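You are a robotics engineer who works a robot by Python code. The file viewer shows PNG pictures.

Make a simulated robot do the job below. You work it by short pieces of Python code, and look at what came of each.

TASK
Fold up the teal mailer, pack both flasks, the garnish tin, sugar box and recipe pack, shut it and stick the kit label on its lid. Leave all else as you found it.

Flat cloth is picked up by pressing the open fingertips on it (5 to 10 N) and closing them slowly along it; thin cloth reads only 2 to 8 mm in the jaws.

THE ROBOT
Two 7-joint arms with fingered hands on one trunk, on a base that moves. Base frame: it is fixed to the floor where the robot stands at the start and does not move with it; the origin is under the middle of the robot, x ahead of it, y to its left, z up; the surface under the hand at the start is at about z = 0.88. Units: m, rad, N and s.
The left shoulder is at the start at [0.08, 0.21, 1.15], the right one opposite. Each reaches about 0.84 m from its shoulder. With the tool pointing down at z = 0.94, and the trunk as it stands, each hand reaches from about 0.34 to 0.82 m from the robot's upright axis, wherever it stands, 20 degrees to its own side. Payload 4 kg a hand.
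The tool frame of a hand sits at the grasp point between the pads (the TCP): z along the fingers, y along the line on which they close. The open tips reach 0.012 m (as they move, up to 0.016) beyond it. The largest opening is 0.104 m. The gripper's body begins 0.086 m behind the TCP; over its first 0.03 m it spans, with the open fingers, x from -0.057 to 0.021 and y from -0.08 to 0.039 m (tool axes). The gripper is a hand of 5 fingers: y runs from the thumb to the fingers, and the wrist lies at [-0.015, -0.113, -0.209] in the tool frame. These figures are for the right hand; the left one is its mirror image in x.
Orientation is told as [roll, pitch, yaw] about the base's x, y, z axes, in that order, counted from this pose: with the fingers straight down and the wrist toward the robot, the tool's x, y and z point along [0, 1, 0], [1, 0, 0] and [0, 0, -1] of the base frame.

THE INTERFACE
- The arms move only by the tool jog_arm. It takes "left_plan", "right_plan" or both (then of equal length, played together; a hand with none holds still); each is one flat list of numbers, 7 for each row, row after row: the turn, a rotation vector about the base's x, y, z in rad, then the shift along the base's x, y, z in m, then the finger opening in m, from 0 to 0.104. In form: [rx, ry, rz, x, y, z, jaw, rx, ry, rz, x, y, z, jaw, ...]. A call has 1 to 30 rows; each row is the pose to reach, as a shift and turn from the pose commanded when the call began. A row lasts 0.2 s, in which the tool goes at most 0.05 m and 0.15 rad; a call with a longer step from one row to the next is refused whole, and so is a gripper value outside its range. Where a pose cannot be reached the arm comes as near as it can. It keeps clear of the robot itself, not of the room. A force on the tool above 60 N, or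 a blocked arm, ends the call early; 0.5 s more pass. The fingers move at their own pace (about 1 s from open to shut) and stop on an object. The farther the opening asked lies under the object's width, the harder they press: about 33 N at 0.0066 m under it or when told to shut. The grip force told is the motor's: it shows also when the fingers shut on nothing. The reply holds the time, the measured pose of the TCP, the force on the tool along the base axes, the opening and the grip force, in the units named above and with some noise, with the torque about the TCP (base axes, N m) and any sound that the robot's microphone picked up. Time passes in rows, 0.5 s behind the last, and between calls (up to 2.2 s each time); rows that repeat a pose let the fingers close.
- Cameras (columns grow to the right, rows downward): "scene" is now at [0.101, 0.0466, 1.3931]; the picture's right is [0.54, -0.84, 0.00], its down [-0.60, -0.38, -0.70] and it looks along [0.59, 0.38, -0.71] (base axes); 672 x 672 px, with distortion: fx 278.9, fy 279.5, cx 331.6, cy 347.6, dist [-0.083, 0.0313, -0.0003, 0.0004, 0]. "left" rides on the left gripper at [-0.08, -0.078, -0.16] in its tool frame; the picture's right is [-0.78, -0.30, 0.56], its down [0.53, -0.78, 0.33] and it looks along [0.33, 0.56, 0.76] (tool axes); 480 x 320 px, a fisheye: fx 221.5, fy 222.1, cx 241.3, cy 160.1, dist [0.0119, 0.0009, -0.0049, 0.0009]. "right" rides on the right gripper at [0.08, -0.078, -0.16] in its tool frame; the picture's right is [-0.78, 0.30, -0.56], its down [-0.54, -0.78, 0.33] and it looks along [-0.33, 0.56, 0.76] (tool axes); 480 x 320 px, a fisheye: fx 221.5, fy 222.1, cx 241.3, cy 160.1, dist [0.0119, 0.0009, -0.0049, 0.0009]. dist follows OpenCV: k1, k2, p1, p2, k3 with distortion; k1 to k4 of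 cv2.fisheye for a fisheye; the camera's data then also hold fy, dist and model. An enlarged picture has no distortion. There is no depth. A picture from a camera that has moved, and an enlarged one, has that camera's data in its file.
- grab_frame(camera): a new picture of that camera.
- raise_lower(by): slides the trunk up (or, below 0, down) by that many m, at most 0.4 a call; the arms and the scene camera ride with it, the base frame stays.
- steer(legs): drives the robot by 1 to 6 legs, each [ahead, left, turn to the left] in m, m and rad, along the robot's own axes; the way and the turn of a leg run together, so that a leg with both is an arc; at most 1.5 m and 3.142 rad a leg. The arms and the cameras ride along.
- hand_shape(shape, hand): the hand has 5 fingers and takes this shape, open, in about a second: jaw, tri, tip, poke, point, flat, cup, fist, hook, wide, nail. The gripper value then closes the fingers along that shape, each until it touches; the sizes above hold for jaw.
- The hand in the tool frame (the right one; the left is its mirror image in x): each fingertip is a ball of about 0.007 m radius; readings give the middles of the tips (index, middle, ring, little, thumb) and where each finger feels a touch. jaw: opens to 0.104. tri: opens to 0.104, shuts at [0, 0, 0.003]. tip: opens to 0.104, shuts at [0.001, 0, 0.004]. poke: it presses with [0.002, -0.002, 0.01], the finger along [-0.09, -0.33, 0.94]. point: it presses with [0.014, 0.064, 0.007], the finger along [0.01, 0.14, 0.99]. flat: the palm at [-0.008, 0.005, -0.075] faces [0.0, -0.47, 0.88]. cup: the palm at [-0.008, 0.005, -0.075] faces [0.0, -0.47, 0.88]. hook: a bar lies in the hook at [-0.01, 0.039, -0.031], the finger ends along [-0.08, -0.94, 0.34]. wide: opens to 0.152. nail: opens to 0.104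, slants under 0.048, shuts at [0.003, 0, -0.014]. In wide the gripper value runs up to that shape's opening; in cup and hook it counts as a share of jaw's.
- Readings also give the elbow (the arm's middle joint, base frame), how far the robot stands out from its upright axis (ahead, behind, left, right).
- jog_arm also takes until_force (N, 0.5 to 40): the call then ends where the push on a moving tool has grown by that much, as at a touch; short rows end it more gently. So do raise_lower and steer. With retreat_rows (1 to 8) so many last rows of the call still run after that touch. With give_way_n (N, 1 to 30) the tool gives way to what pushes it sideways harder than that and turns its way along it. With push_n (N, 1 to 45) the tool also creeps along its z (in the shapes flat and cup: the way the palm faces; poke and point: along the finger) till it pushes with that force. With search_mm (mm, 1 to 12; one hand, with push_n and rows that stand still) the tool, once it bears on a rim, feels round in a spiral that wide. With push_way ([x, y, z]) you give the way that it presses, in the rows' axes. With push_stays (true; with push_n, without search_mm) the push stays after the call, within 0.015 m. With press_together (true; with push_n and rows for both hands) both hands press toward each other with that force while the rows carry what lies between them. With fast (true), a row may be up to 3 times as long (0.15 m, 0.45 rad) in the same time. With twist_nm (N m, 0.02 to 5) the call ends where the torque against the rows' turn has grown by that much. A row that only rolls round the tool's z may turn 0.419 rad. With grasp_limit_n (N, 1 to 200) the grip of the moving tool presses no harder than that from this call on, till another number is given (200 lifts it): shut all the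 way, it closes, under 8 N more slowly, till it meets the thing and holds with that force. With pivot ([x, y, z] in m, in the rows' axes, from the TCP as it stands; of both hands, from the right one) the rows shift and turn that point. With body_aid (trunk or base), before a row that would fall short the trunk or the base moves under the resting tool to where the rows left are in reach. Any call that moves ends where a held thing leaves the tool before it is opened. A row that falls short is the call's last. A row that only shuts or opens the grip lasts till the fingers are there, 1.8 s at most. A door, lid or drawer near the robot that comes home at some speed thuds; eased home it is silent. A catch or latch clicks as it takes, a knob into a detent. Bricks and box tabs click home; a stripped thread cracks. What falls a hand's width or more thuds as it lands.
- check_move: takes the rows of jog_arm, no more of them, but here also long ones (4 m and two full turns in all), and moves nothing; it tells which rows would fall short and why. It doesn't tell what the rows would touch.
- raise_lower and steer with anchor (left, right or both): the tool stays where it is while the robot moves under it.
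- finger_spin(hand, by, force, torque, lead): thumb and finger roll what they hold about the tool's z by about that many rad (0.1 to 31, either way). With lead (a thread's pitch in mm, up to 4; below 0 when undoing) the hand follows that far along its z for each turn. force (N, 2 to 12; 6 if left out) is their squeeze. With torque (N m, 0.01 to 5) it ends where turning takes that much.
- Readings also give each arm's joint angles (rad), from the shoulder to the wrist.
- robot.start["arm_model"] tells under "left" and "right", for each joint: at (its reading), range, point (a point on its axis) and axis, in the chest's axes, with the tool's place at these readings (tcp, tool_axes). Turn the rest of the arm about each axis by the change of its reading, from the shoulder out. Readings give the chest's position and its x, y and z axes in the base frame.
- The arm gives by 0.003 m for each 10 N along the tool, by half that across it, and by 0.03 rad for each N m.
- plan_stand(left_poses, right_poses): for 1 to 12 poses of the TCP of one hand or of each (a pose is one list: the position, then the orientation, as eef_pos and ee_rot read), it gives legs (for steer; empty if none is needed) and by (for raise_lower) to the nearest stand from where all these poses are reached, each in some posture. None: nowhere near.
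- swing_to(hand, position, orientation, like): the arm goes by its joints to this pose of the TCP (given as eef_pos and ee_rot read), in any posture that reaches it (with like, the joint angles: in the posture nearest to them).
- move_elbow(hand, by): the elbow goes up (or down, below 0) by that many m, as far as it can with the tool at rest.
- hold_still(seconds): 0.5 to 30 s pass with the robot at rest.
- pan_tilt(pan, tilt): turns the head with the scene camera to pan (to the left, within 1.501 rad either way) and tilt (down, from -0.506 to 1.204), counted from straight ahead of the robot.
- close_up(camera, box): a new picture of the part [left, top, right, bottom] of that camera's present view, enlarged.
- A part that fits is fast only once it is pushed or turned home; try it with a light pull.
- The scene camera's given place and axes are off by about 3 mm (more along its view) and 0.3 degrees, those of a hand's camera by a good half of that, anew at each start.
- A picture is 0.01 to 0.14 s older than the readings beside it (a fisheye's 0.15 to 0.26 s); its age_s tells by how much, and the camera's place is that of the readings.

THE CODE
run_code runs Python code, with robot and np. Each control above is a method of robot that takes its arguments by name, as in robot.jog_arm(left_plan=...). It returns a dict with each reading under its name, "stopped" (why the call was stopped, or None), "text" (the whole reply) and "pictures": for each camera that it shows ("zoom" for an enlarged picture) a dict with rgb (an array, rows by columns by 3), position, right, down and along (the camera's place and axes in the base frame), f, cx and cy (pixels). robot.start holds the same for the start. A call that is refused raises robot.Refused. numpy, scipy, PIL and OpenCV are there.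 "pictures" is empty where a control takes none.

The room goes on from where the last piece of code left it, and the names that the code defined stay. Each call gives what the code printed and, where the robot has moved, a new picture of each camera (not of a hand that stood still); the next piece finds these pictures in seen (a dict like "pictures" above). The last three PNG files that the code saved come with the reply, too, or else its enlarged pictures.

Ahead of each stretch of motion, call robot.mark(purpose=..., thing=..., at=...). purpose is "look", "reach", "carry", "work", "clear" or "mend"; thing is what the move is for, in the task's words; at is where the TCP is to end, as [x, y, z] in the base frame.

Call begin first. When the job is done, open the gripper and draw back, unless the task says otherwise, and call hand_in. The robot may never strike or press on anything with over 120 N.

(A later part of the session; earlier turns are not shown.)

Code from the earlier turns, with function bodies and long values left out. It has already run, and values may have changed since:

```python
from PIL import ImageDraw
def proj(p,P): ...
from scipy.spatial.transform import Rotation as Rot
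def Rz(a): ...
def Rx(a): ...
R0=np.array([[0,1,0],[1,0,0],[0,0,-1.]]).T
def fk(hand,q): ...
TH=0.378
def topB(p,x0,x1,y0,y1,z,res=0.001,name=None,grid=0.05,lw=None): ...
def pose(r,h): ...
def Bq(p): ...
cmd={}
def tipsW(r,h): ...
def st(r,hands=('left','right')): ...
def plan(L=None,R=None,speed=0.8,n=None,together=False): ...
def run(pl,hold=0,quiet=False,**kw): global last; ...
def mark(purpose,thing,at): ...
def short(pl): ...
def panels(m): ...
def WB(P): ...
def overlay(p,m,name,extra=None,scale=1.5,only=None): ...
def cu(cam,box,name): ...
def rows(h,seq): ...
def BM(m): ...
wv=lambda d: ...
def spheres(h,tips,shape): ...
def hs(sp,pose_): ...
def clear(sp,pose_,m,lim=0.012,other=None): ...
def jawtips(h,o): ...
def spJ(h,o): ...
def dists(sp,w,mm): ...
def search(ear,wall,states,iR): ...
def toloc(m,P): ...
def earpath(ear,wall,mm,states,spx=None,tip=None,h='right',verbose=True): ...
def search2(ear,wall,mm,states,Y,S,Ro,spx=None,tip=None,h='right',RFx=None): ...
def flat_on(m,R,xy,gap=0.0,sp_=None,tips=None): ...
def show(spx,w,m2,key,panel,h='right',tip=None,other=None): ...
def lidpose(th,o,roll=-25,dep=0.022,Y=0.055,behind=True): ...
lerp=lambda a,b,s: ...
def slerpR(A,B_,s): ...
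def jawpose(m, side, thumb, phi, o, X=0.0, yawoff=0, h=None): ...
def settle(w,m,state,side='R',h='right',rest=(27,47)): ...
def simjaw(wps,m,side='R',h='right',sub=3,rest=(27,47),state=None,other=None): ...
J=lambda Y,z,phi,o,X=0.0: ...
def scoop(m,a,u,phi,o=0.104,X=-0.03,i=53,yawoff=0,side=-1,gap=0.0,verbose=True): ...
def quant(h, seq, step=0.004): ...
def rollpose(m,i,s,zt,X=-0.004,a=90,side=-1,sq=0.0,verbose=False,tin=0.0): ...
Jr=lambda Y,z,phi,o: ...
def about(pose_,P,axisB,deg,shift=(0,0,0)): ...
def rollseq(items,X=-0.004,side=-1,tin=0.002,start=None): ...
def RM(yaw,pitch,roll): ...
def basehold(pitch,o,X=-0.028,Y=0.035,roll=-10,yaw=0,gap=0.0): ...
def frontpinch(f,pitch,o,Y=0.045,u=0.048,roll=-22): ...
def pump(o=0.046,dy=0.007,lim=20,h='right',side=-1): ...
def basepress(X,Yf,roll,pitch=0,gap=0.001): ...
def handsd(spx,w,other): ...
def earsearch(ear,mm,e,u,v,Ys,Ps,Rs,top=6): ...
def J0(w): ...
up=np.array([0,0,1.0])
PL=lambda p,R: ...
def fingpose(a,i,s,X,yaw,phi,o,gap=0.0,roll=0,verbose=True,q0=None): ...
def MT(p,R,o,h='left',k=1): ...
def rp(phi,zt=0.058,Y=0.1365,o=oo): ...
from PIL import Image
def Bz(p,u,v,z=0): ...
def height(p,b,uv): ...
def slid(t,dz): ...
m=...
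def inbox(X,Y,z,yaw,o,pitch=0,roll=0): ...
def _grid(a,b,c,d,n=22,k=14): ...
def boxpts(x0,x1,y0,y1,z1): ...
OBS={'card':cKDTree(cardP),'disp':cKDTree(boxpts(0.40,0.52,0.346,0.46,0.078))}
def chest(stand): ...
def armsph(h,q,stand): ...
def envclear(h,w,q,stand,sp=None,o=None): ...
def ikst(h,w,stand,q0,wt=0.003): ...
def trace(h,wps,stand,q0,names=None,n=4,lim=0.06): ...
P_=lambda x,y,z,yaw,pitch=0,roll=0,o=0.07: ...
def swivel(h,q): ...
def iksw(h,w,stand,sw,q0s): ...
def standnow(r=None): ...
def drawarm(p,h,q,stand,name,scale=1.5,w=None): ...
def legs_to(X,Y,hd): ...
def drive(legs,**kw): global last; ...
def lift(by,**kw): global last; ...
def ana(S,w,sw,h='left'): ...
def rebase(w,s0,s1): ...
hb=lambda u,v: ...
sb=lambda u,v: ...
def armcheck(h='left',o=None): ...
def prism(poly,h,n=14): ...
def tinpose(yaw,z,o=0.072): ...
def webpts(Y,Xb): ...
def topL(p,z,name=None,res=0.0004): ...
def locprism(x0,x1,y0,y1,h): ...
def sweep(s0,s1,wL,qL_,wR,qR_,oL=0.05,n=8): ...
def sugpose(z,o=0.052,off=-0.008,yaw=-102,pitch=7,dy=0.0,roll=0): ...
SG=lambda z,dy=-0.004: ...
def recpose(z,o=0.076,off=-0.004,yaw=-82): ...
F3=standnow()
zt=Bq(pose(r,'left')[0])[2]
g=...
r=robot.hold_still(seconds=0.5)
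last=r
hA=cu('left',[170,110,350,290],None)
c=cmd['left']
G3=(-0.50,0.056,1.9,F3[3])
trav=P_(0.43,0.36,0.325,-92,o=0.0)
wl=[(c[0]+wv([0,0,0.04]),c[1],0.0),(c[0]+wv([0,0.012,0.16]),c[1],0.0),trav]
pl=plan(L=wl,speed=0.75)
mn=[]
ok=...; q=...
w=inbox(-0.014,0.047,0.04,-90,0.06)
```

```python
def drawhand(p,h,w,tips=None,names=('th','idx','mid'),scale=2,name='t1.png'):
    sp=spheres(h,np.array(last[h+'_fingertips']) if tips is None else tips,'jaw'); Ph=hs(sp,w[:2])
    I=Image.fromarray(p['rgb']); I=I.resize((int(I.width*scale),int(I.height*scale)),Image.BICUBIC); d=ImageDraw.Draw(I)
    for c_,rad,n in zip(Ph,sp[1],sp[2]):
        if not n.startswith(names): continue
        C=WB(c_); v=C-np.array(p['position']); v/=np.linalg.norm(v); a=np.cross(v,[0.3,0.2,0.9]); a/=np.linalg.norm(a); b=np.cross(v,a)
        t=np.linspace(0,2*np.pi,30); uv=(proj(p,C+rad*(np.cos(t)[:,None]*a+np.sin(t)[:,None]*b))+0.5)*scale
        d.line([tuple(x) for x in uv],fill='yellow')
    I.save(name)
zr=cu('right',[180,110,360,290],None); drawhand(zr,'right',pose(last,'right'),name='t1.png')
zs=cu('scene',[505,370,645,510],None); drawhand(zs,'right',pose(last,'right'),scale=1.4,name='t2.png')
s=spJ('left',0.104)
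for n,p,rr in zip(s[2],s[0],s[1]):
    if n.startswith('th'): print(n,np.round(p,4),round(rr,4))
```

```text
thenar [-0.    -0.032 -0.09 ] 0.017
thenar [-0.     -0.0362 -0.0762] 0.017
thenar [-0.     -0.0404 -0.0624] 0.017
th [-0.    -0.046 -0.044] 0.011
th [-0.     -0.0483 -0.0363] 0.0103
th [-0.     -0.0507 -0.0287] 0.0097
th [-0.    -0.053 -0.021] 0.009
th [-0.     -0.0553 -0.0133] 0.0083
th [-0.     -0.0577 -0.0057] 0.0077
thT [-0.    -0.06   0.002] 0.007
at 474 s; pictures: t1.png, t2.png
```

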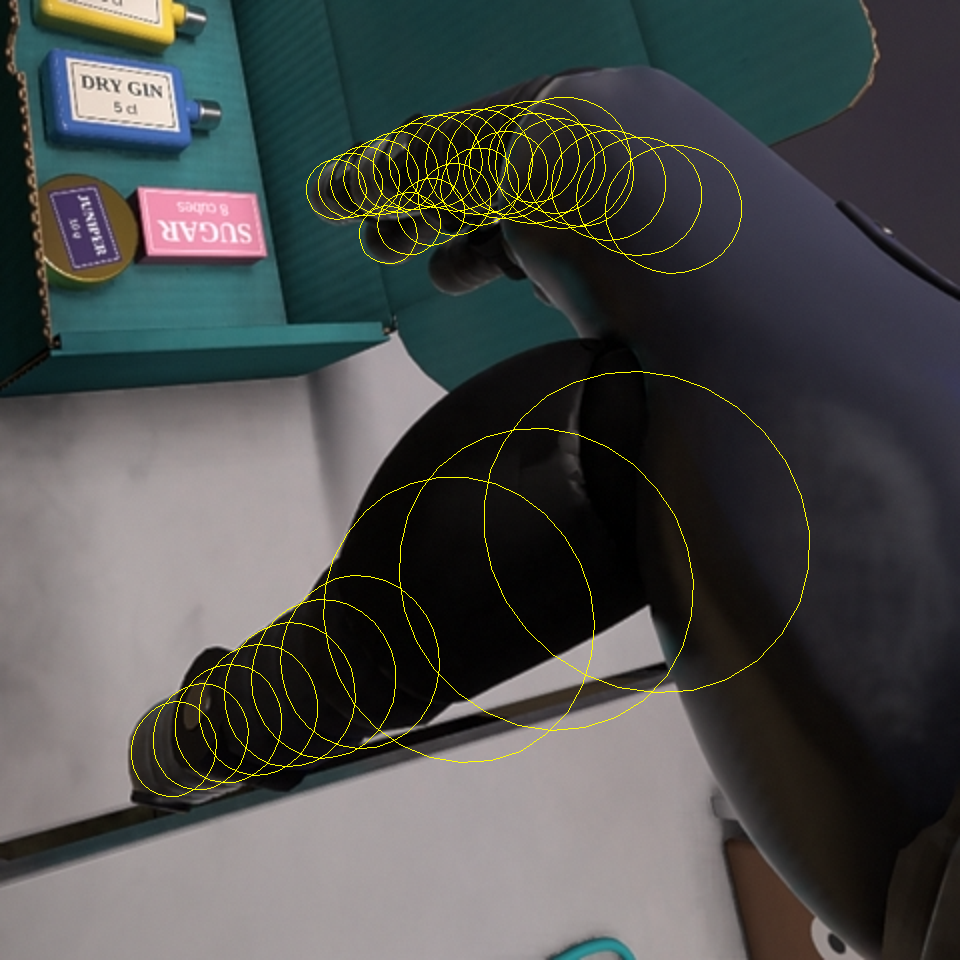

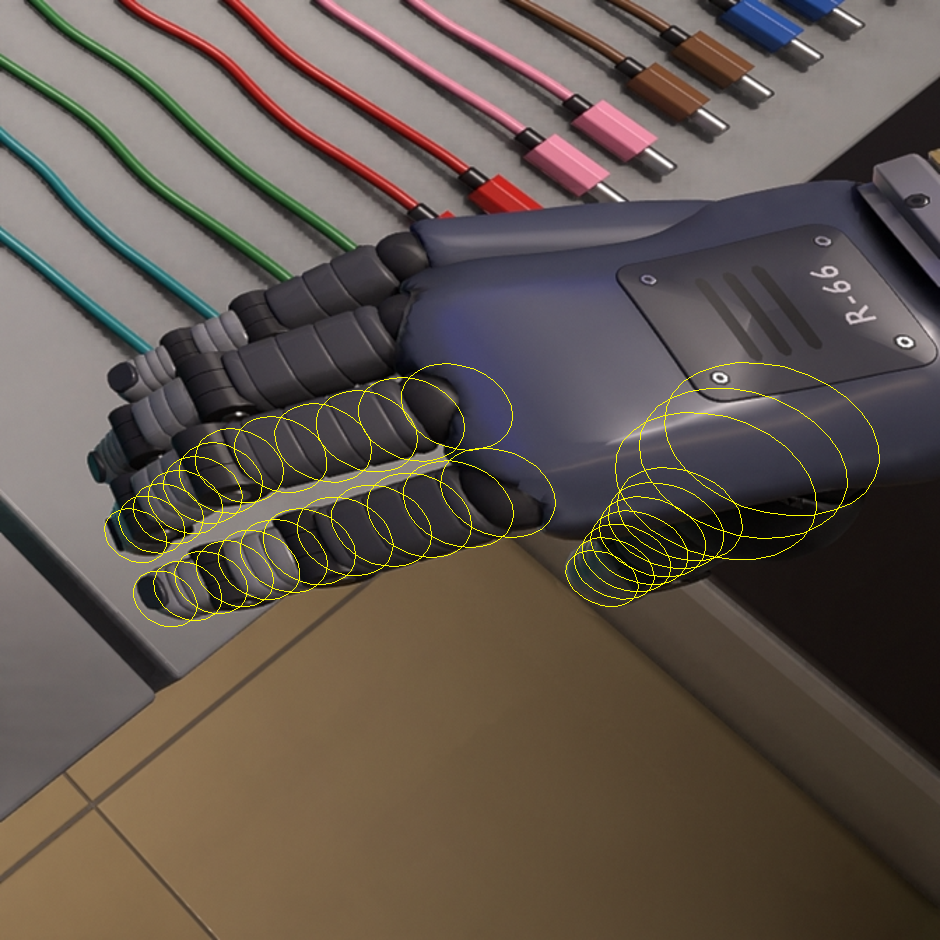

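```python
def lidframe(mm):
    M=panels(mm)['lid'][0]; a=M[:3,0]; n=M[:3,2]; O=M[:3,3]; Yl=BM(mm)[:3,1]
    fwd=n if n@BM(mm)[:3,0]<0 or n[2]<-0.5 else -n
    return O,a,-fwd,Yl      # hinge point, up along the lid, 'back' (outer normal), left
def wingR(mm,sg,psi,tau):
    O,a,bk,Yl=lidframe(mm); out=Yl*sg; p,t=np.radians([psi,tau])
    y=np.cos(p)*out+np.sin(p)*bk; z=(np.cos(p)*bk-np.sin(p)*out)*np.cos(t)-a*np.sin(t)
    return Rz(TH)@np.c_[np.cross(y,z),y,z]
def wingpose(mm,sg,w,psi,o,mode,val,tau=20,s=0.105,push=0.0,fwd=0.0):
    # mode 'edge': the wing's edge on the back of the thumb, val from its tip; 'face': thumb tip on the outer face at lever val
    h='left' if sg>0 else 'right'; O,a,bk,Yl=lidframe(mm); out=Yl*sg; R=wingR(mm,sg,psi,tau); RBm=Rz(-TH)@R
    wr=np.radians(w); d=np.cos(wr)*out-np.sin(wr)*bk; n=np.sin(wr)*out+np.cos(wr)*bk; H=O+a*s+out*0.117; tt=jawtips(h,o)[4]
    if mode=='edge':
        ax=tt-np.array([0,-0.032,-0.09]); ax/=np.linalg.norm(ax); rad=0.007+0.004*val/0.046
        pt=tt-ax*val+np.array([0,-rad,0]); P=H+d*0.069+n*0.0015*min(w/30,1)
    else: pt=tt; P=H+d*val+n*0.0085
    P=P-out*push-bk*fwd
    return (WB(P-RBm@pt),R,o)
def wingkeys(mm,sg,tau=20):
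    k=lambda *a,**kw:wingpose(mm,sg,*a,tau=tau,**kw)
    return [k(0,3,0.07,'edge',0.02,push=-0.012,fwd=-0.004),k(0,3,0.07,'edge',0.02),k(0,3,0.07,'edge',0.02,push=0.005,fwd=0.009),k(25,3,0.07,'edge',0.02,push=0.005,fwd=0.004),k(45,3,0.07,'edge',0.02,push=0.002),k(70,5,0.07,'edge',0.02,push=0.001),
            k(88,25,0.07,'face',0.052),k(95,55,0.066,'face',0.048),k(103,85,0.056,'face',0.045),k(115,100,0.042,'face',0.045),k(135,100,0.034,'face',0.045),k(163,100,0.0165,'face',0.045)]
WS=[0,0,0,25,45,70,88,95,103,115,135,163]
KL=wingkeys(m,1); KR=wingkeys(m,-1)
for w_,a,b in zip(WS,KL,KR):
    m2=dict(m,wL=w_,wR=w_); print(w_,toloc(m,a[0])[0].round(3),clear(spJ('left',a[2]),a[:2],m2,0.012,(spJ('right',b[2]),b[:2])),'| card %.0f'%(1000*(OBS['card'].query(hs(spJ('left',a[2]),a[:2]))[0]-spJ('left',a[2])[1]).min()))
seeds=[[1.2,1.3,-1.8,1.5,-0.9,1.0,1.5],[0.8,1.0,-1.8,1.7,0.5,-1.0,0.5],[1.0,1.0,-1.8,1.5,-2.0,1.0,2.5],[1.0,1.0,-1.8,1.5,1.0,-1.0,-1.0]]
for stand in [(-0.5,0.04,1.9,0.5),(-0.56,0.038,1.9,0.44)]:
    print(stand)
    for i in (0,6,8,11):
        out=[]
        for sd in seeds:
            ok,q=iksw('left',KL[i],stand,90,[sd])
            if ok and not any(np.abs(q-x).max()<0.05 for x in out): out.append(q)
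        print('  ',i,[np.round(x,1).tolist() for x in out])
```

```text
0 [0.117 0.246 0.176]  | card 98
0 [0.113 0.234 0.176] wL:th -0 | card 102
0 [0.104 0.229 0.177] wL:th -6 | card 111
25 [0.081 0.224 0.178] wL:th -6 | card 132
45 [0.066 0.213 0.179] wL:th -2 | card 147
70 [0.051 0.189 0.18 ] wL:th -2 | card 160
88 [0.059 0.167 0.187] wL:thT -1 | card 147
95 [0.079 0.147 0.185] wL:thT -1 | card 126
103 [0.085 0.121 0.185] wL:thT -1 | card 114
115 [0.079 0.103 0.185] lid:idxT 1 wL:thT -1 | card 115
135 [0.082 0.089 0.185] lid:idxT -0 wL:thT -1 | card 119
163 [0.09  0.076 0.185] lid:idxT -1 wL:thT -2 | card 120
(-0.5, 0.04, 1.9, 0.5)
   0 [[0.6, 1.1, -2.0, 1.4, -0.1, -1.5, -2.9]]
   6 []
   8 [[1.0, 1.1, -1.9, 1.2, -0.1, 0.4, 2.6]]
   11 [[0.7, 1.1, -1.8, 1.0, -0.2, 0.7, 2.7]]
(-0.56, 0.038, 1.9, 0.44)
   0 []
   6 []
   8 [[0.8, 1.2, -1.8, 1.1, -0.3, 0.4, 2.9]]
   11 [[0.6, 1.2, -1.7, 0.8, -0.3, 0.8, 2.8]]
at 474 s; pictures: none, as the robot has not moved
```

```python
def wristsols(h,w,stand,sw):
    out=[]
    sds=[[1.0,1.0,-1.8,1.5,-0.5,1.0,2.0],[1.0,0.6,-1.0,1.5,0.5,-1.0,2.0],[1.0,0.6,-1.0,1.5,1.8,-1.0,-0.8],[1.0,0.6,-1.0,1.5,-2.0,1.0,-0.8]]
    if h=='right': sds=[list(np.array(s)*[1,1,1,1,-1,-1,-1]) for s in sds]
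    for sd in sds:
        ok,q=iksw(h,w,stand,sw,[sd])
        if ok and not any(np.abs(q-x).max()<0.05 for x in out): out.append(q)
    return out
stand=(-0.52,0.04,1.9,0.45)
for tau in (20,40):
    KL=wingkeys(m,1,tau); print('tau',tau)
    for i in (0,5,7,8,11):
        print('  ',i,' | '.join('%d:%s'%(sw,[np.round(x[[0,1,2,4,5,6]],1).tolist() for x in wristsols('left',KL[i],stand,sw)]) for sw in (100,130,160)))
```

```text
tau 20
   0 100:[] | 130:[[0.7, 0.7, -1.5, -0.5, -1.4, 2.8], [0.7, 0.7, -1.5, 2.6, 1.4, -0.3]] | 160:[[0.4, 0.4, -0.8, -0.8, -1.2, 2.5], [0.4, 0.4, -0.8, 2.3, 1.2, -0.6]]
   5 100:[] | 130:[[0.7, 0.7, -1.6, -0.5, -1.6, 2.8], [0.7, 0.7, -1.6, 2.6, 1.6, -0.3]] | 160:[[0.6, 0.3, -1.2, -0.9, -1.4, 2.5], [0.6, 0.3, -1.2, 2.3, 1.4, -0.6]]
   7 100:[[1.1, 1.1, -1.9, -0.2, -0.4, 2.8]] | 130:[[1.2, 0.7, -1.6, 0.3, -0.4, 1.8]] | 160:[[1.0, 0.3, -1.1, 0.5, -0.6, 1.1], [1.0, 0.3, -1.1, -2.6, 0.6, -2.0]]
   8 100:[[1.0, 1.1, -1.7, 2.5, -0.4, -0.1]] | 130:[[0.9, 0.8, -1.3, 1.8, -0.7, 0.3], [0.9, 0.8, -1.3, -1.3, 0.7, -2.9]] | 160:[[0.7, 0.5, -0.6, 1.4, -1.0, 0.3], [0.7, 0.5, -0.6, -1.8, 1.0, -2.9]]
   11 100:[[0.7, 1.1, -1.6, -0.5, 0.7, 2.9], [0.7, 1.1, -1.6, 2.6, -0.7, -0.2]] | 130:[[0.7, 0.9, -1.1, 2.0, -0.9, 0.0]] | 160:[[0.4, 0.7, -0.5, 1.5, -1.2, 0.1]]
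tau 40
   0 100:[[0.6, 1.2, -1.7, 0.2, -1.6, 2.8]] | 130:[[0.6, 0.8, -1.3, -0.2, -1.6, 2.4]] | 160:[[0.3, 0.6, -0.6, -0.5, -1.5, 2.1], [0.3, 0.6, -0.6, 2.6, 1.5, -1.0]]
   5 100:[[0.6, 1.2, -1.8, 0.2, -1.8, 2.9]] | 130:[[0.6, 0.8, -1.4, -0.2, -1.8, 2.5]] | 160:[[0.3, 0.4, -0.8, -0.6, -1.6, 2.2], [0.3, 0.4, -0.8, 2.5, 1.6, -1.0]]
   7 100:[[1.0, 1.2, -1.7, 0.4, -0.8, 2.1], [1.0, 1.2, -1.7, -2.7, 0.8, -1.0]] | 130:[[1.0, 0.8, -1.4, 0.4, -0.9, 1.6], [1.0, 0.8, -1.4, -2.7, 0.9, -1.5]] | 160:[[0.7, 0.5, -0.8, 0.3, -1.1, 1.2]]
   8 100:[[0.9, 1.2, -1.6, 1.6, -0.5, 0.7], [0.9, 1.2, -1.6, -1.5, 0.5, -2.4]] | 130:[[0.9, 0.9, -1.2, 1.3, -0.8, 0.6], [0.9, 0.9, -1.2, -1.9, 0.8, -2.5]] | 160:[[0.6, 0.6, -0.6, 1.0, -1.1, 0.5], [0.6, 0.6, -0.6, -2.2, 1.1, -2.7]]
   11 100:[[0.7, 1.2, -1.6, 2.0, -0.7, 0.2], [0.7, 1.2, -1.6, -1.1, 0.7, -3.0]] | 130:[[0.7, 1.0, -1.1, 1.5, -0.9, 0.3], [0.7, 1.0, -1.1, -1.6, 0.9, -2.9]] | 160:[[0.4, 0.7, -0.5, 1.1, -1.2, 0.2], [0.4, 0.7, -0.5, -2.0, 1.2, -2.9]]
at 474 s; pictures: none, as the robot has not moved
```

```python
for stand in [(-0.46,0.04,1.9,0.5),(-0.52,0.04,1.9,0.5),(-0.46,0.04,1.9,0.42),(-0.56,0.04,1.9,0.42)]:
    print(stand)
    for tau in (40,52):
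        KL=wingkeys(m,1,tau); out=[]
        for i,sd in ((0,[0.6,1.2,-1.7,1.4,0.2,-1.6,2.6]),(5,[0.6,1.2,-1.7,1.4,0.2,-1.6,2.6]),(8,[0.9,1.2,-1.6,1.2,1.6,-0.5,0.7]),(11,[0.7,1.2,-1.6,1.2,2.0,-0.7,0.2])):
            for sw in (90,110):
                ok,q=iksw('left',KL[i],stand,sw,[sd]); out.append('%d/%d:%s'%(i,sw,np.round(q[3:],1).tolist() if ok else 'x'))
        print('  ',tau,' '.join(out))
```

```text
(-0.46, 0.04, 1.9, 0.5)
   40 0/90:x 0/110:[1.6, -0.0, -1.6, 2.8] 5/90:x 5/110:[1.8, -0.0, -1.8, 3.0] 8/90:[1.6, 1.5, -0.3, 0.8] 8/110:[1.6, 1.4, -0.5, 0.7] 11/90:[1.4, 2.2, -0.4, 0.1] 11/110:[1.4, 1.8, -0.6, 0.2]
   52 0/90:[1.6, 0.5, -1.6, 2.9] 0/110:[1.6, 0.2, -1.7, 2.6] 5/90:x 5/110:[1.8, 0.2, -1.9, 2.8] 8/90:[1.6, 1.1, -0.5, 1.2] 8/110:[1.6, 1.0, -0.7, 1.0] 11/90:[1.5, 1.7, -0.5, 0.5] 11/110:[1.5, 1.4, -0.7, 0.5]
(-0.52, 0.04, 1.9, 0.5)
   40 0/90:[1.4, 0.3, -1.5, 3.0] 0/110:[1.4, 0.0, -1.5, 2.7] 5/90:x 5/110:[1.6, 0.0, -1.7, 2.9] 8/90:[1.3, 1.9, -0.3, 0.5] 8/110:[1.3, 1.5, -0.5, 0.6] 11/90:[1.1, 2.4, -0.5, -0.1] 11/110:[1.1, 1.9, -0.7, 0.1]
   52 0/90:[1.3, 0.5, -1.5, 2.7] 0/110:[1.3, 0.2, -1.6, 2.5] 5/90:[1.6, 0.5, -1.7, 2.9] 5/110:[1.6, 0.2, -1.8, 2.7] 8/90:[1.4, 1.4, -0.5, 0.9] 8/110:[1.4, 1.2, -0.7, 0.8] 11/90:[1.2, 1.9, -0.5, 0.3] 11/110:[1.2, 1.6, -0.7, 0.3]
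(-0.46, 0.04, 1.9, 0.42)
   40 0/90:[1.8, 0.4, -1.7, 3.0] 0/110:[1.8, 0.1, -1.8, 2.7] 5/90:x 5/110:x 8/90:[1.7, 1.5, -0.4, 1.0] 8/110:[1.7, 1.3, -0.7, 0.9] 11/90:[1.5, 2.1, -0.5, 0.3] 11/110:[1.5, 1.7, -0.7, 0.5]
   52 0/90:[1.7, 0.6, -1.7, 2.8] 0/110:[1.7, 0.3, -1.8, 2.5] 5/90:[1.9, 0.7, -1.9, 3.0] 5/110:x 8/90:[1.7, 1.3, -0.6, 1.2] 8/110:[1.7, 1.1, -0.9, 1.0] 11/90:[1.6, 1.7, -0.6, 0.7] 11/110:[1.6, 1.4, -0.9, 0.7]
(-0.56, 0.04, 1.9, 0.42)
   40 0/90:[1.3, 0.4, -1.5, 2.8] 0/110:[1.3, 0.2, -1.5, 2.6] 5/90:[1.6, 0.4, -1.7, 2.9] 5/110:[1.6, 0.2, -1.8, 2.7] 8/90:[1.3, 1.9, -0.5, 0.6] 8/110:[1.3, 1.6, -0.7, 0.7] 11/90:[1.0, 2.3, -0.7, 0.1] 11/110:[1.0, 1.9, -0.8, 0.2]
   52 0/90:[1.2, 0.6, -1.5, 2.6] 0/110:[1.2, 0.3, -1.6, 2.4] 5/90:[1.5, 0.6, -1.7, 2.8] 5/110:[1.5, 0.3, -1.8, 2.5] 8/90:[1.3, 1.6, -0.6, 0.8] 8/110:[1.3, 1.3, -0.8, 0.8] 11/90:[1.1, 2.0, -0.7, 0.3] 11/110:[1.1, 1.6, -0.9, 0.4]
at 474 s; pictures: none, as the robot has not moved
```

```python
def wingR(mm,sg,psi,tau,rho,o):
    # psi, tau: heading (inward) and dip of the THUMB's axis; rho: roll of the fingers upward about it
    O,a,bk,Yl=lidframe(mm); out=Yl*sg; p,t,r_=np.radians([psi,tau,rho]); h='left' if sg>0 else 'right'
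    y=np.cos(p)*out+np.sin(p)*bk; z=(np.cos(p)*bk-np.sin(p)*out)*np.cos(t)-a*np.sin(t); u=np.cross(z,y)*sg
    y=y*np.cos(r_)+u*np.sin(r_); Rt=np.c_[np.cross(y,z),y,z]
    ax=jawtips(h,o)[4]-np.array([0,-0.032,-0.09]); al=np.arctan2(-ax[1],ax[2])     # thumb's axis leans to -y by al
    return Rz(TH)@Rt@Rx(-al)
def wingpose(mm,sg,w,psi,tau,rho,o,mode,val,s=0.1,push=0.0,fwd=0.0,oR=0.07):
    h='left' if sg>0 else 'right'; O,a,bk,Yl=lidframe(mm); out=Yl*sg; R=wingR(mm,sg,psi,tau,rho,oR); RBm=Rz(-TH)@R
    wr=np.radians(w); d=np.cos(wr)*out-np.sin(wr)*bk; n=np.sin(wr)*out+np.cos(wr)*bk; H=O+a*s+out*0.117; tt=jawtips(h,o)[4]
    if mode=='edge':
        ax=tt-np.array([0,-0.032,-0.09]); ax/=np.linalg.norm(ax); rad=0.007+0.004*val/0.046
        pt=tt-ax*val; P=H+d*0.069+n*0.0015*min(w/30,1)+out*rad+a*val*np.sin(np.radians(tau))
    else: pt=tt; P=H+d*val+n*0.0085
    P=P-out*push-bk*fwd
    return (WB(P-RBm@pt),R,o)
WK=[(0,0,30,45,0.07,'edge',0.022,dict(push=-0.012,fwd=-0.004)),(0,0,30,45,0.07,'edge',0.022,{}),(0,0,30,45,0.07,'edge',0.022,dict(push=0.005,fwd=0.009)),(25,0,30,45,0.07,'edge',0.022,dict(push=0.005,fwd=0.004)),
    (45,0,30,45,0.07,'edge',0.022,dict(push=0.002)),(68,3,30,42,0.07,'edge',0.022,dict(push=0.001)),(86,22,32,32,0.07,'face',0.052,{}),(95,50,33,18,0.066,'face',0.048,{}),(103,78,32,5,0.056,'face',0.045,{}),
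    (115,93,30,0,0.042,'face',0.045,{}),(135,93,30,0,0.034,'face',0.045,{}),(163,93,30,0,0.0165,'face',0.045,{})]
def wingkeys(mm,sg): return [wingpose(mm,sg,*k[:7],s=0.095,**k[7]) for k in WK]
KL=wingkeys(m,1); KR=wingkeys(m,-1)
tt=jawtips('left',0.07)[4]; ax=tt-np.array([0,-0.032,-0.09]); print('thumb axis',(Rz(-TH)@KL[0][1]@ax/np.linalg.norm(ax))@BM(m)[:3,:3])
for k,a,b in zip(WK,KL,KR):
    m2=dict(m,wL=k[0],wR=k[0]); print(k[0],toloc(m,a[0])[0].round(3),clear(spJ('left',a[2]),a[:2],m2,0.012,(spJ('right',b[2]),b[:2])),'| card %.0f'%(1000*(OBS['card'].query(hs(spJ('left',a[2]),a[:2]))[0]-spJ('left',a[2])[1]).min()))
for stand in [(-0.52,0.04,1.9,0.5)]:
    for sw in (90,110):
        q=[0.6,1.2,-1.7,1.4,0.2,-1.6,2.0]; out=[]
        for i in (0,4,5,6,7,8,9,11):
            ok,q2=iksw('left',KL[i],stand,sw,[q]); out.append('%d:%s'%(i,np.round(q2[3:],1).tolist() if ok else 'x')); q=q2 if ok else q
        print(stand,sw,' '.join(out))
```

```text
thumb axis [ 0.8318  0.     -0.555 ]
0 [0.128 0.237 0.201] wL:th 12 | card 108
0 [0.124 0.225 0.201] wL:th -0 | card 112
0 [0.115 0.22  0.202] wL:th -4 | card 120
25 [0.092 0.214 0.203] wL:th -5 | card 141
45 [0.076 0.204 0.204] wL:th -3 | card 156
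68 [0.061 0.182 0.204] wL:th -2 | card 169
86 [0.063 0.16  0.199] wL:thT -2 | card 157
95 [0.076 0.145 0.189] wL:thT -1 | card 132
103 [0.082 0.126 0.18 ] wL:thT -2 | card 122
115 [0.079 0.109 0.178] lid:idxT 2 wL:thT -1 | card 124
135 [0.081 0.095 0.177] lid:idxT 1 wL:thT -2 | card 132
163 [0.089 0.08  0.176] lid:idxT 0 wL:thT -1 | card 134
(-0.52, 0.04, 1.9, 0.5) 90 0:[1.3, -0.5, -1.5, 2.7] 4:[1.5, -0.5, -1.7, 2.7] 5:[1.5, -0.5, -1.7, 2.8] 6:[1.7, -0.5, -1.4, 2.8] 7:[1.6, -0.6, -0.7, 2.9] 8:[1.4, -0.6, -0.1, 3.0] 9:[1.2, -0.4, 0.3, 2.8] 11:[1.2, -0.4, 0.2, 2.8]
(-0.52, 0.04, 1.9, 0.5) 110 0:[1.3, -0.8, -1.4, 2.5] 4:[1.5, -0.8, -1.6, 2.5] 5:[1.5, -0.7, -1.6, 2.6] 6:[1.7, -0.7, -1.3, 2.6] 7:[1.6, -0.5, -0.6, 2.5] 8:[1.4, 1.2, -0.2, 0.9] 9:[1.2, 2.1, -0.4, 0.0] 11:[1.2, 2.0, -0.4, 0.1]
at 474 s; pictures: none, as the robot has not moved
```

```python
G3=(-0.52,0.039,1.9,F3[3]); c=cmd['left']
plcR=inbox(-0.014,0.047,0.0365,-90,0.0)
mark('carry','recipe pack',plcR[0])
r=run({'left':[(c[0]+up*0.003,c[1],0.0),(c[0]+up*0.012,c[1],0.0)]+plan(L=wl,speed=0.75)['left'][1:]}); armcheck()
hA=cu('left',[170,110,350,290],'t2.png')
if not r['stopped'] and r['left_opening']>0.04:
    sweep(standnow(),G3,cmd['left']+(0.06,),np.array(last['left_joint angles']),cmd['right']+(0.1,),np.array(last['right_joint angles']),oL=0.06)
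    r=drive([legs_to(*G3[:3])]); st(r,('left',))
z1=cu('scene',[200,270,460,530],'z1.png'); overlay(z1,m,'o1.png')
```

```text
left B [0.4303 0.3611 0.328 ] roll,-pitch,yaw [  0.1   0.1 -91.9] F [-0.4 -0.4  0.5] T [ 0.03 -0.01  0.03] open 0.0517 grip 10.1 q [ 1.21  1.68 -1.55  1.48 -0.97  1.17  2.24]
  > left_touch: [[-0.0057, 0.0257, 0.0039], [0.0104, 0.0253, 0.004], [0.0273, 0.0251, 0.0001], -, [0.0, -0.0327, 0.0037]]
  > left joints allow a turn about the tool's z of: [1.92, -0.349]
swivel 86 elbow [0.25 0.7  0.53] {'wall': 55}
0.00 55 wall 138 boxH | 0.14 94 cardH 156 boxH | 0.29 54 cardH 180 boxH | 0.43 49 cardH 207 boxH | 0.57 78 cardH 231 boxH | 0.71 130 boxH 255 boxH | 0.86 130 boxH 278 boxH | 1.00 157 boxH 303 boxH | 
arrives [-0.0393  0.3427  0.3256]
stand [-0.514  0.037  1.982  0.499] None []
left B [-0.033   0.3433  0.3277] roll,-pitch,yaw [ -0.2   0.2 -59.8] F [ 0.4  0.2 -0.5] T [-0.01 -0.03  0.  ] open 0.0519 grip 10.1 q [ 1.21  1.68 -1.55  1.48 -0.97  1.17  2.24]
  > left_touch: [[-0.0067, 0.0256, 0.004], [0.0112, 0.0244, 0.0042], [0.0274, 0.0245, -0.0001], -, [-0.0002, -0.0327, 0.0029]]
at 480 s; pictures: scene, right, left, t2.png, z1.png, o1.png
```

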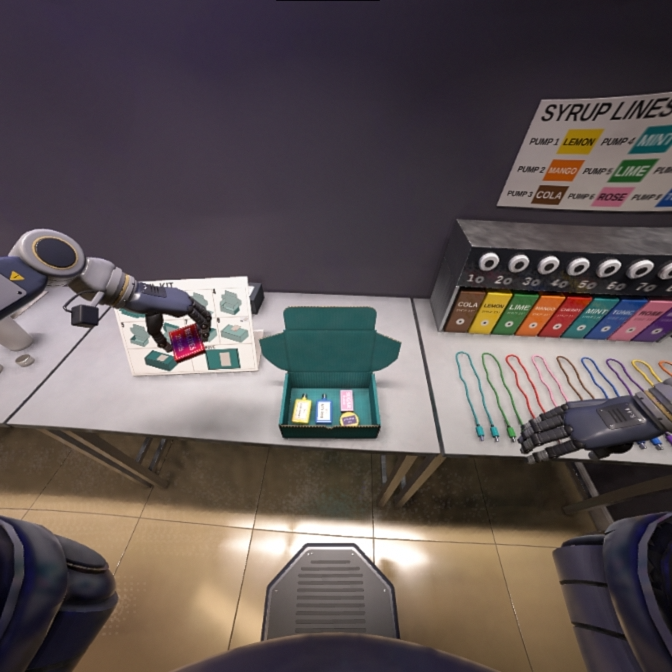

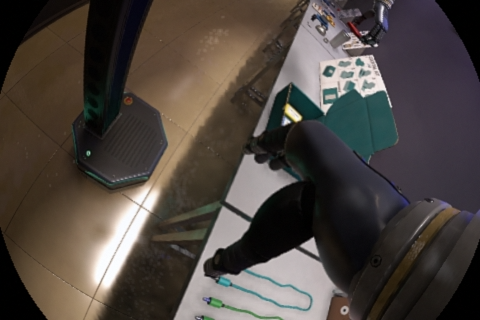

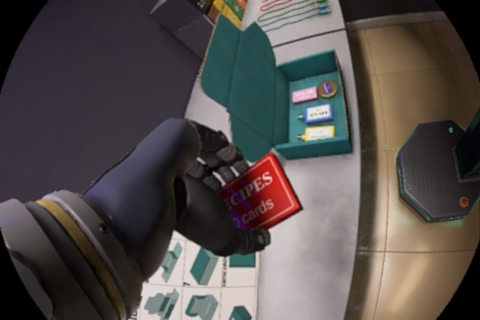

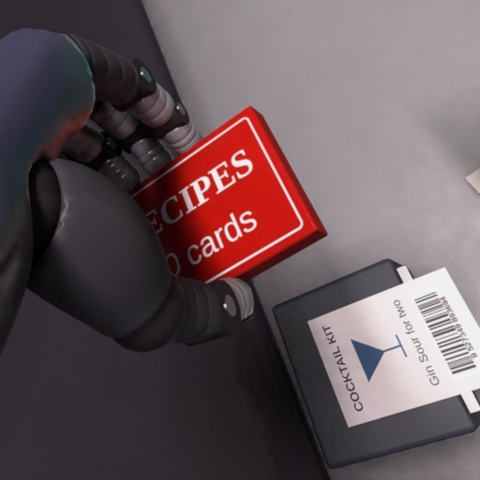

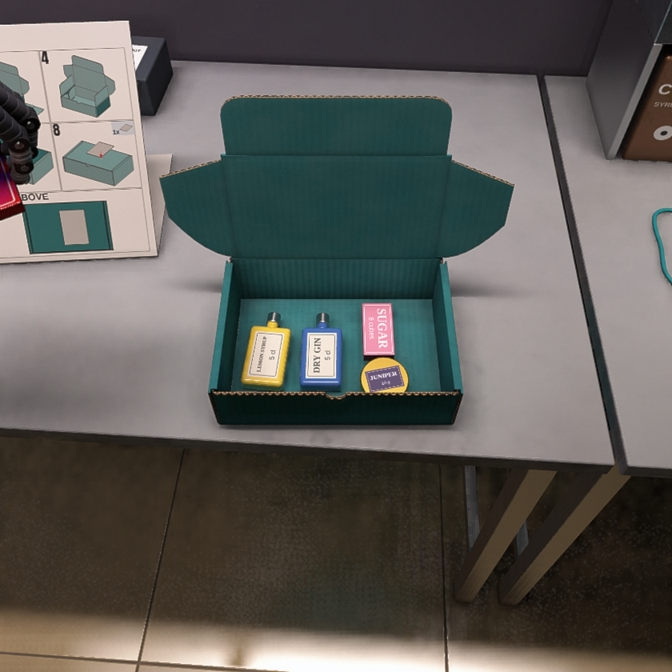

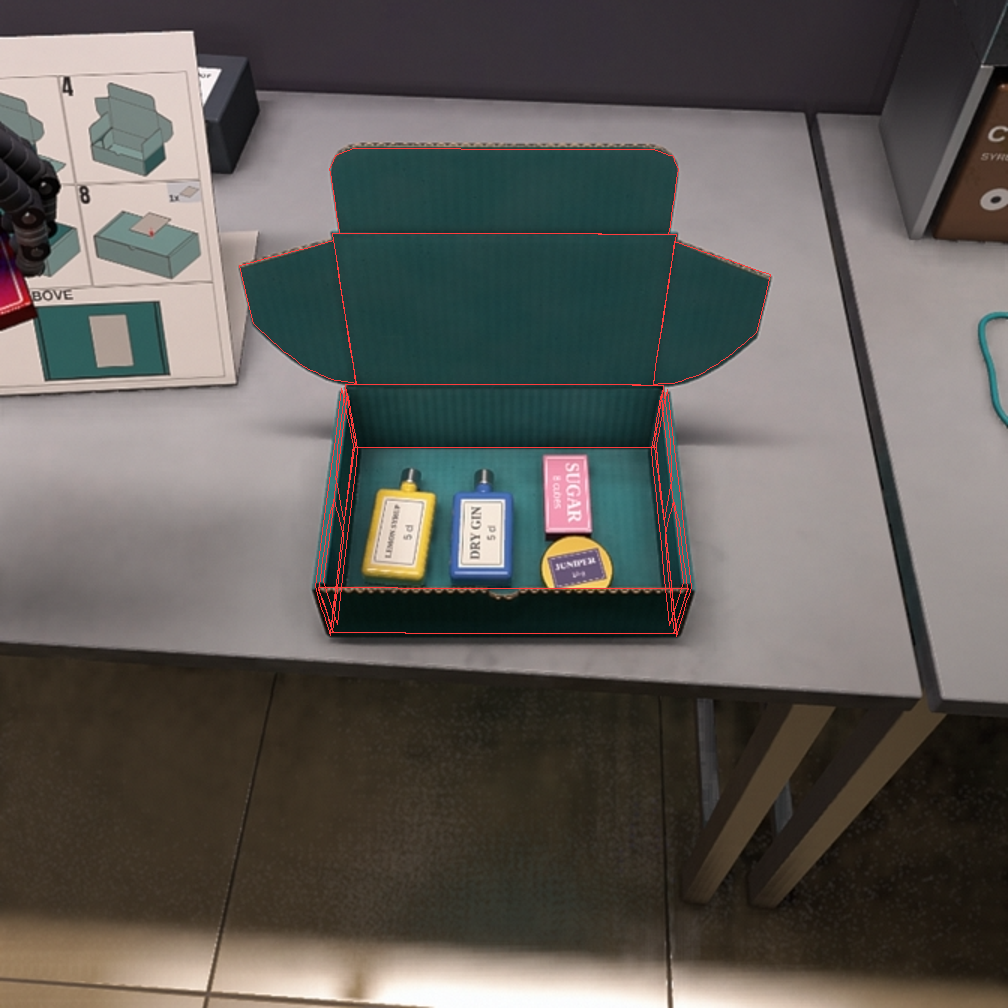

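```python
wl=[inbox(-0.02,0.14,0.2,-78,0.0),inbox(-0.014,0.055,0.12,-90,0.0),inbox(-0.014,0.044,0.075,-90,0.0),inbox(-0.014,0.043,0.041,-90,0.0)]
pl=plan(L=wl,speed=0.8); print(short(pl))
print([clear(spJ('left',0.062),w[:2],m,0.02) for w in pl['left']])
r=run(pl)
c=cmd['left']
r=run({'left':[(c[0]-up*d,c[1],0.0) for d in (0.003,0.005,0.007,0.009,0.011)]},until_force=2.0)
z1=cu('scene',[255,320,405,470],'z1.png')
```

```text
12 rows: every row is in reach
['', '', '', '', '', '', '', '', '', '', '', '']
left B [-0.0174  0.0991  0.0405] roll,-pitch,yaw [ -0.1  -0.1 -87.9] F [-0.   0.5 -0.6] T [-0.01  0.03  0.  ] open 0.0516 grip 9.4 q [ 0.47  1.11 -1.81  1.04 -1.19  0.82  1.87]
  > left_touch: [[-0.0057, 0.0267, 0.0036], [0.0104, 0.025, 0.0045], [0.0268, 0.025, -0.0002], -, [-0.0003, -0.0321, 0.0028]]
  > left joints allow a turn about the tool's z of: [1.222, -0.349]
left B [-0.0182  0.0998  0.0338] roll,-pitch,yaw [  0.   -0.1 -87.9] F [ 0.2  0.3 -0.4] T [ 0.02 -0.01 -0.01] open 0.0514 grip 9.6 q [ 0.47  1.09 -1.82  1.02 -1.19  0.82  1.85]
  > left_touch: [[-0.0064, 0.0257, 0.0034], [0.0111, 0.0256, 0.0046], [0.0277, 0.0257, -0.0006], -, [0.0002, -0.032, 0.0029]]
  > left joints allow a turn about the tool's z of: [1.047, -0.349]
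  > stopped in row 5 (left hand): the force on the tool changed by as much as was asked; the commanded pose now lies on the row's line, as far along as the tool got
STOPPED stopped in row 5 (left hand): the force on the tool changed by as much as was asked; the commanded pose now lies on the row's line, as far along as the tool got
at 485 s; pictures: scene, left, z1.png
```

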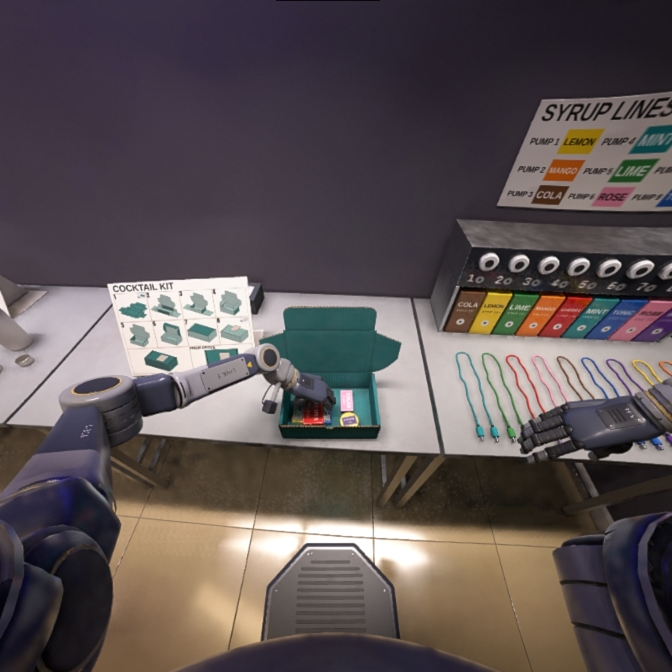

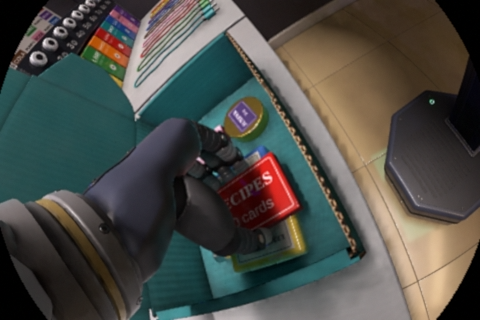

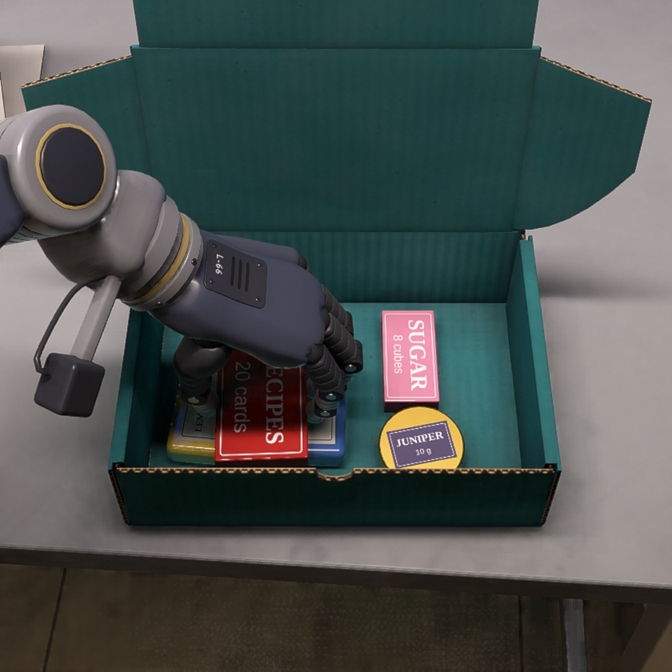

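```python
def chk(pl,full=False):
    N=len(next(iter(pl.values()))); idx=np.unique(np.linspace(0,N-1,min(N,30)).round().astype(int))
    r=robot.check_move(**{h+'_plan':rows(h,[s[i] for i in idx]) for h,s in pl.items()})
    return '\n'.join(l[:420] for l in r['text'].split('\n') if 'fingertips' not in l)
c=cmd['left']
def viaW(sg):
    k0=(KL if sg>0 else KR)[0]
    return [inbox(-0.03,sg*0.2,0.19,-sg*45,0.07,20),inbox(0.03,sg*0.26,0.21,sg*5,0.07,40),(k0[0]+wv([-0.015,sg*0.02,0]),k0[1],0.07)]
wL_=[(c[0]+up*0.09,c[1],0.068)]+viaW(1)+KL
wR_=viaW(-1)[1:]+KR
print(chk({'left':wL_})); print(chk({'right':wR_}))
for h,w in (('left',wL_),('right',wR_)):
    print(h); q=np.array(last[h+'_joint angles'])
    q=trace(h,[cmd[h]+(0.07,)]+w,standnow(),q,lim=0.0,n=5)
for k in (KL[0],KL[-1]): print(np.degrees(Rot.from_matrix(Rz(-TH)@k[1]@R0.T).as_euler('xyz')).round(0))
```

```text
every row is in reach
every row is in reach
left
0 True [ 0.47  1.09 -1.81  1.01 -1.19  0.82  1.84] elb [-0.22  0.39  0.36] d 0.51 {}
1 True [ 0.54  1.28 -1.8   1.24 -1.18  0.89  2.03] elb [-0.21  0.42  0.42] d 0.47 {}
2 True [ 1.37  1.28 -1.92  1.76 -1.27  0.4   2.36] elb [-0.41  0.53  0.42] d 0.35 {}
3 False [ 1.84  0.12 -1.66  1.89 -2.83  0.6   2.97] elb [-0.47  0.27  0.2 ] d 0.32 {}
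4 False [ 1.84 -0.37 -1.57  1.49 -2.33 -0.25  2.6 ] elb [-0.43  0.14  0.22] d 0.41 {}
5 False [ 1.84 -0.43 -1.57  1.47 -2.45 -0.26  2.66] elb [-0.42  0.12  0.23] d 0.42 {}
6 False [ 1.84 -0.47 -1.57  1.46 -2.47 -0.27  2.64] elb [-0.42  0.11  0.23] d 0.42 {}
7 False [ 1.84 -0.48 -1.57  1.46 -2.45 -0.29  2.61] elb [-0.42  0.11  0.23] d 0.42 {'boxH': -3}
8 True [ 1.78 -0.51 -1.52  1.48 -2.41 -0.32  2.54] elb [-0.43  0.1   0.24] d 0.42 {}
9 True [ 1.66 -0.52 -1.43  1.53 -2.4  -0.34  2.53] elb [-0.44  0.09  0.24] d 0.41 {}
10 True [ 1.54 -0.55 -1.35  1.57 -2.38 -0.34  2.53] elb [-0.46  0.08  0.25] d 0.40 {}
11 True [ 1.61 -0.65 -1.23  1.68 -2.36  0.14  2.53] elb [-0.45  0.06  0.26] d 0.37 {}
12 False [ 1.84 -0.43 -1.45  1.66 -2.5   0.59  2.97] elb [-0.42  0.12  0.23] d 0.37 {'boxH': -4}
13 False [ 1.84 -0.29 -1.52  1.6  -2.27  0.63  2.97] elb [-0.43  0.16  0.21] d 0.39 {'boxH': -1}
14 False [ 1.84 -0.27 -1.54  1.59 -2.22  0.7   2.97] elb [-0.44  0.16  0.21] d 0.39 {'boxH': -7}
15 False [ 1.84 -0.32 -1.54  1.59 -2.27  0.7   2.97] elb [-0.43  0.15  0.21] d 0.39 {'boxH': -12}
16 False [ 1.84 -0.38 -1.54  1.57 -2.34  0.68  2.97] elb [-0.43  0.13  0.22] d 0.40 {'boxH': -10}
right
0 True [ 1.8   1.41 -1.53  1.67  2.06 -1.69 -1.63] elb [-0.5  -0.46  0.45] d 0.37 {}
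1 True [ 1.75 -0.45 -1.24  1.9   0.51 -0.65 -0.96] elb [-0.43 -0.04  0.23] d 0.32 {}
2 False [ 1.84 -0.41 -1.57  1.49  0.78  0.27 -0.55] elb [-0.42 -0.05  0.22] d 0.41 {}
3 False [ 1.84 -0.46 -1.57  1.46  0.67  0.27 -0.49] elb [-0.41 -0.04  0.23] d 0.42 {}
4 False [ 1.84 -0.5  -1.57  1.45  0.64  0.29 -0.5 ] elb [-0.41 -0.03  0.24] d 0.42 {'boxH': 0}
5 False [ 1.84 -0.52 -1.57  1.44  0.65  0.31 -0.53] elb [-0.41 -0.02  0.24] d 0.42 {'boxH': -4}
6 True [ 1.76 -0.54 -1.5   1.48  0.68  0.34 -0.58] elb [-0.42 -0.02  0.24] d 0.42 {'boxH': -1}
7 True [ 1.65 -0.55 -1.43  1.52  0.68  0.36 -0.58] elb [-0.44 -0.01  0.24] d 0.41 {}
8 True [ 1.53 -0.58 -1.35  1.56  0.7   0.36 -0.58] elb [-0.46 -0.01  0.25] d 0.40 {}
9 True [ 1.58 -0.66 -1.23  1.68  0.74 -0.09 -0.59] elb [-0.45  0.01  0.27] d 0.37 {}
10 True [ 1.84 -0.33 -1.57  1.67  0.51 -0.55  0.08] elb [-0.42 -0.07  0.21] d 0.37 {}
11 False [ 1.84 -0.29 -1.57  1.62  0.74 -0.62 -0.02] elb [-0.43 -0.09  0.21] d 0.38 {}
12 False [ 1.84 -0.28 -1.57  1.61  0.82 -0.7  -0.06] elb [-0.43 -0.09  0.21] d 0.39 {'boxH': -9}
13 False [ 1.84 -0.33 -1.57  1.6   0.77 -0.7  -0.07] elb [-0.42 -0.08  0.21] d 0.39 {'boxH': -11}
14 False [ 1.84 -0.39 -1.57  1.58  0.71 -0.68 -0.09] elb [-0.42 -0.06  0.22] d 0.39 {'boxH': -14}
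[-51. -41.  69.]
[-60.   0.   5.]
at 485 s; pictures: scene
```

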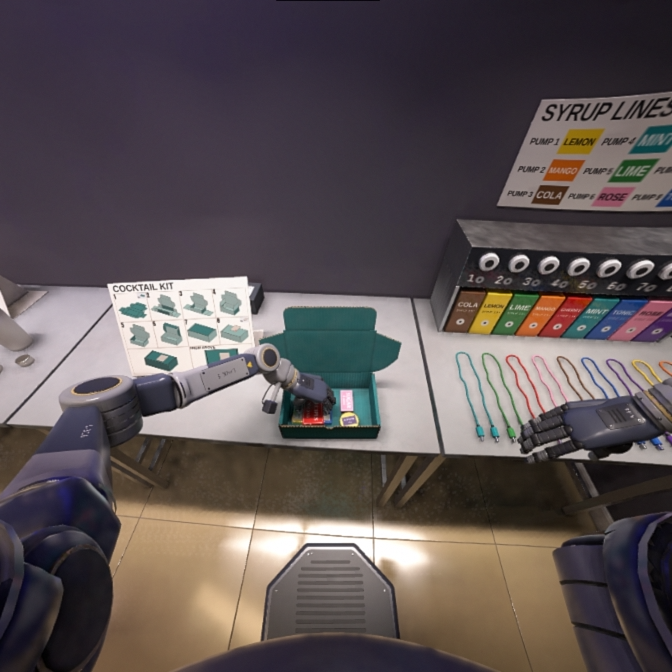

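```python
S=standnow()
def fkW(h,q,stand):
    cp,cR=chest(stand); p,R,_=fk(h,q); return (cp+cR@p,cR@R)
def jpath(h,q0,q1,w0,w1,stand,n=8):
    # tool poses along a joint interpolation, with the model's small end errors blended out
    a0=fkW(h,q0,stand); a1=fkW(h,q1,stand); out=[]
    for t in np.arange(1,n+1)/n:
        p,R=fkW(h,np.array(q0)*(1-t)+np.array(q1)*t,stand)
        p=p+(w0[0]-a0[0])*(1-t)+(w1[0]-a1[0])*t; dR=slerpR(w0[1]@a0[1].T,w1[1]@a1[1].T,t)
        out.append((p,dR@R,w0[2]+(w1[2]-w0[2])*t))
    return out
pre={sg:((KL if sg>0 else KR)[0][0]+wv([-0.01,sg*0.02,0.0]),(KL if sg>0 else KR)[0][1],0.07) for sg in (1,-1)}
c=cmd['left']; wup=(c[0]+wv([-0.01,0.03,0.105]),c[1],0.068)
ok,qa=ikst('left',wup,S,np.array(last['left_joint angles']))
ok,qb=iksw('left',pre[1],S,105,[[0.6,1.2,-1.7,1.4,-0.5,-1.5,2.6]]); print(ok,qa.round(2),qb.round(2))
jl=jpath('left',qa,qb,wup,pre[1],S)
qc=np.array(last['right_joint angles']); ok,qd=iksw('right',pre[-1],S,105,[[0.6,1.2,-1.7,1.4,-0.5,-1.5,2.6]]); print(ok,qc.round(2),qd.round(2))
jr=jpath('right',qc,qd,cmd['right']+(0.1,),pre[-1],S)
for h,J in (('left',jl),('right',jr)):
    for w in J: print(h,toloc(m,w[0])[0].round(3),np.degrees(Rot.from_matrix(Rz(-TH)@w[1]@R0.T).as_euler('xyz')).round(0),clear(spJ(h,w[2]),w[:2],m,0.035))
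```

```text
True [ 0.65  1.31 -1.8   1.32 -1.17  0.92  2.02] [ 0.82  0.9  -1.91  1.41 -0.74 -1.36  2.58]
True [ 1.8   1.41 -1.52  1.66  2.06 -1.7  -1.64] [ 0.78  0.91 -1.92  1.41 -0.72 -1.4   2.57]
left [0.013 0.042 0.141] [  3. -11. -74.] lid:litT 24
left [0.052 0.026 0.155] [  2. -22. -60.] lid:lit -9 tuck:lit 2
left [0.091 0.029 0.172] [ -2. -32. -43.] lid:idx -9 tuck:palm -14 wL:palm 21
left [0.124 0.051 0.188] [-10. -39. -23.] lid:thT -7 tuck:palm -13 wL:palm 13
left [0.146 0.09  0.201] [-21. -44.   0.] lid:th -10 tuck:palm -11 wL:thenar -1
left [0.155 0.141 0.207] [-33. -45.  25.] lid:th 14 tuck:thenar 26 wL:th -11
left [0.146 0.199 0.207] [-43. -44.  48.] wL:th -10
left [0.118 0.257 0.201] [-51. -41.  69.] wL:th 33
right [-0.226 -0.436  0.21 ] [14. 20. 71.] 
right [-0.207 -0.457  0.174] [ 9. 39. 45.] 
right [-0.172 -0.47   0.145] [-16.  43.   6.] 
right [-0.121 -0.476  0.124] [-32.  27. -22.] 
right [-0.054 -0.467  0.118] [-31.   2. -35.] 
right [ 0.019 -0.433  0.13 ] [-16. -22. -42.] 
right [ 0.084 -0.363  0.16 ] [ 13. -38. -54.] 
right [ 0.117 -0.257  0.201] [ 51. -41. -66.] wR:th 32
at 485 s; pictures: none, as the robot has not moved
```

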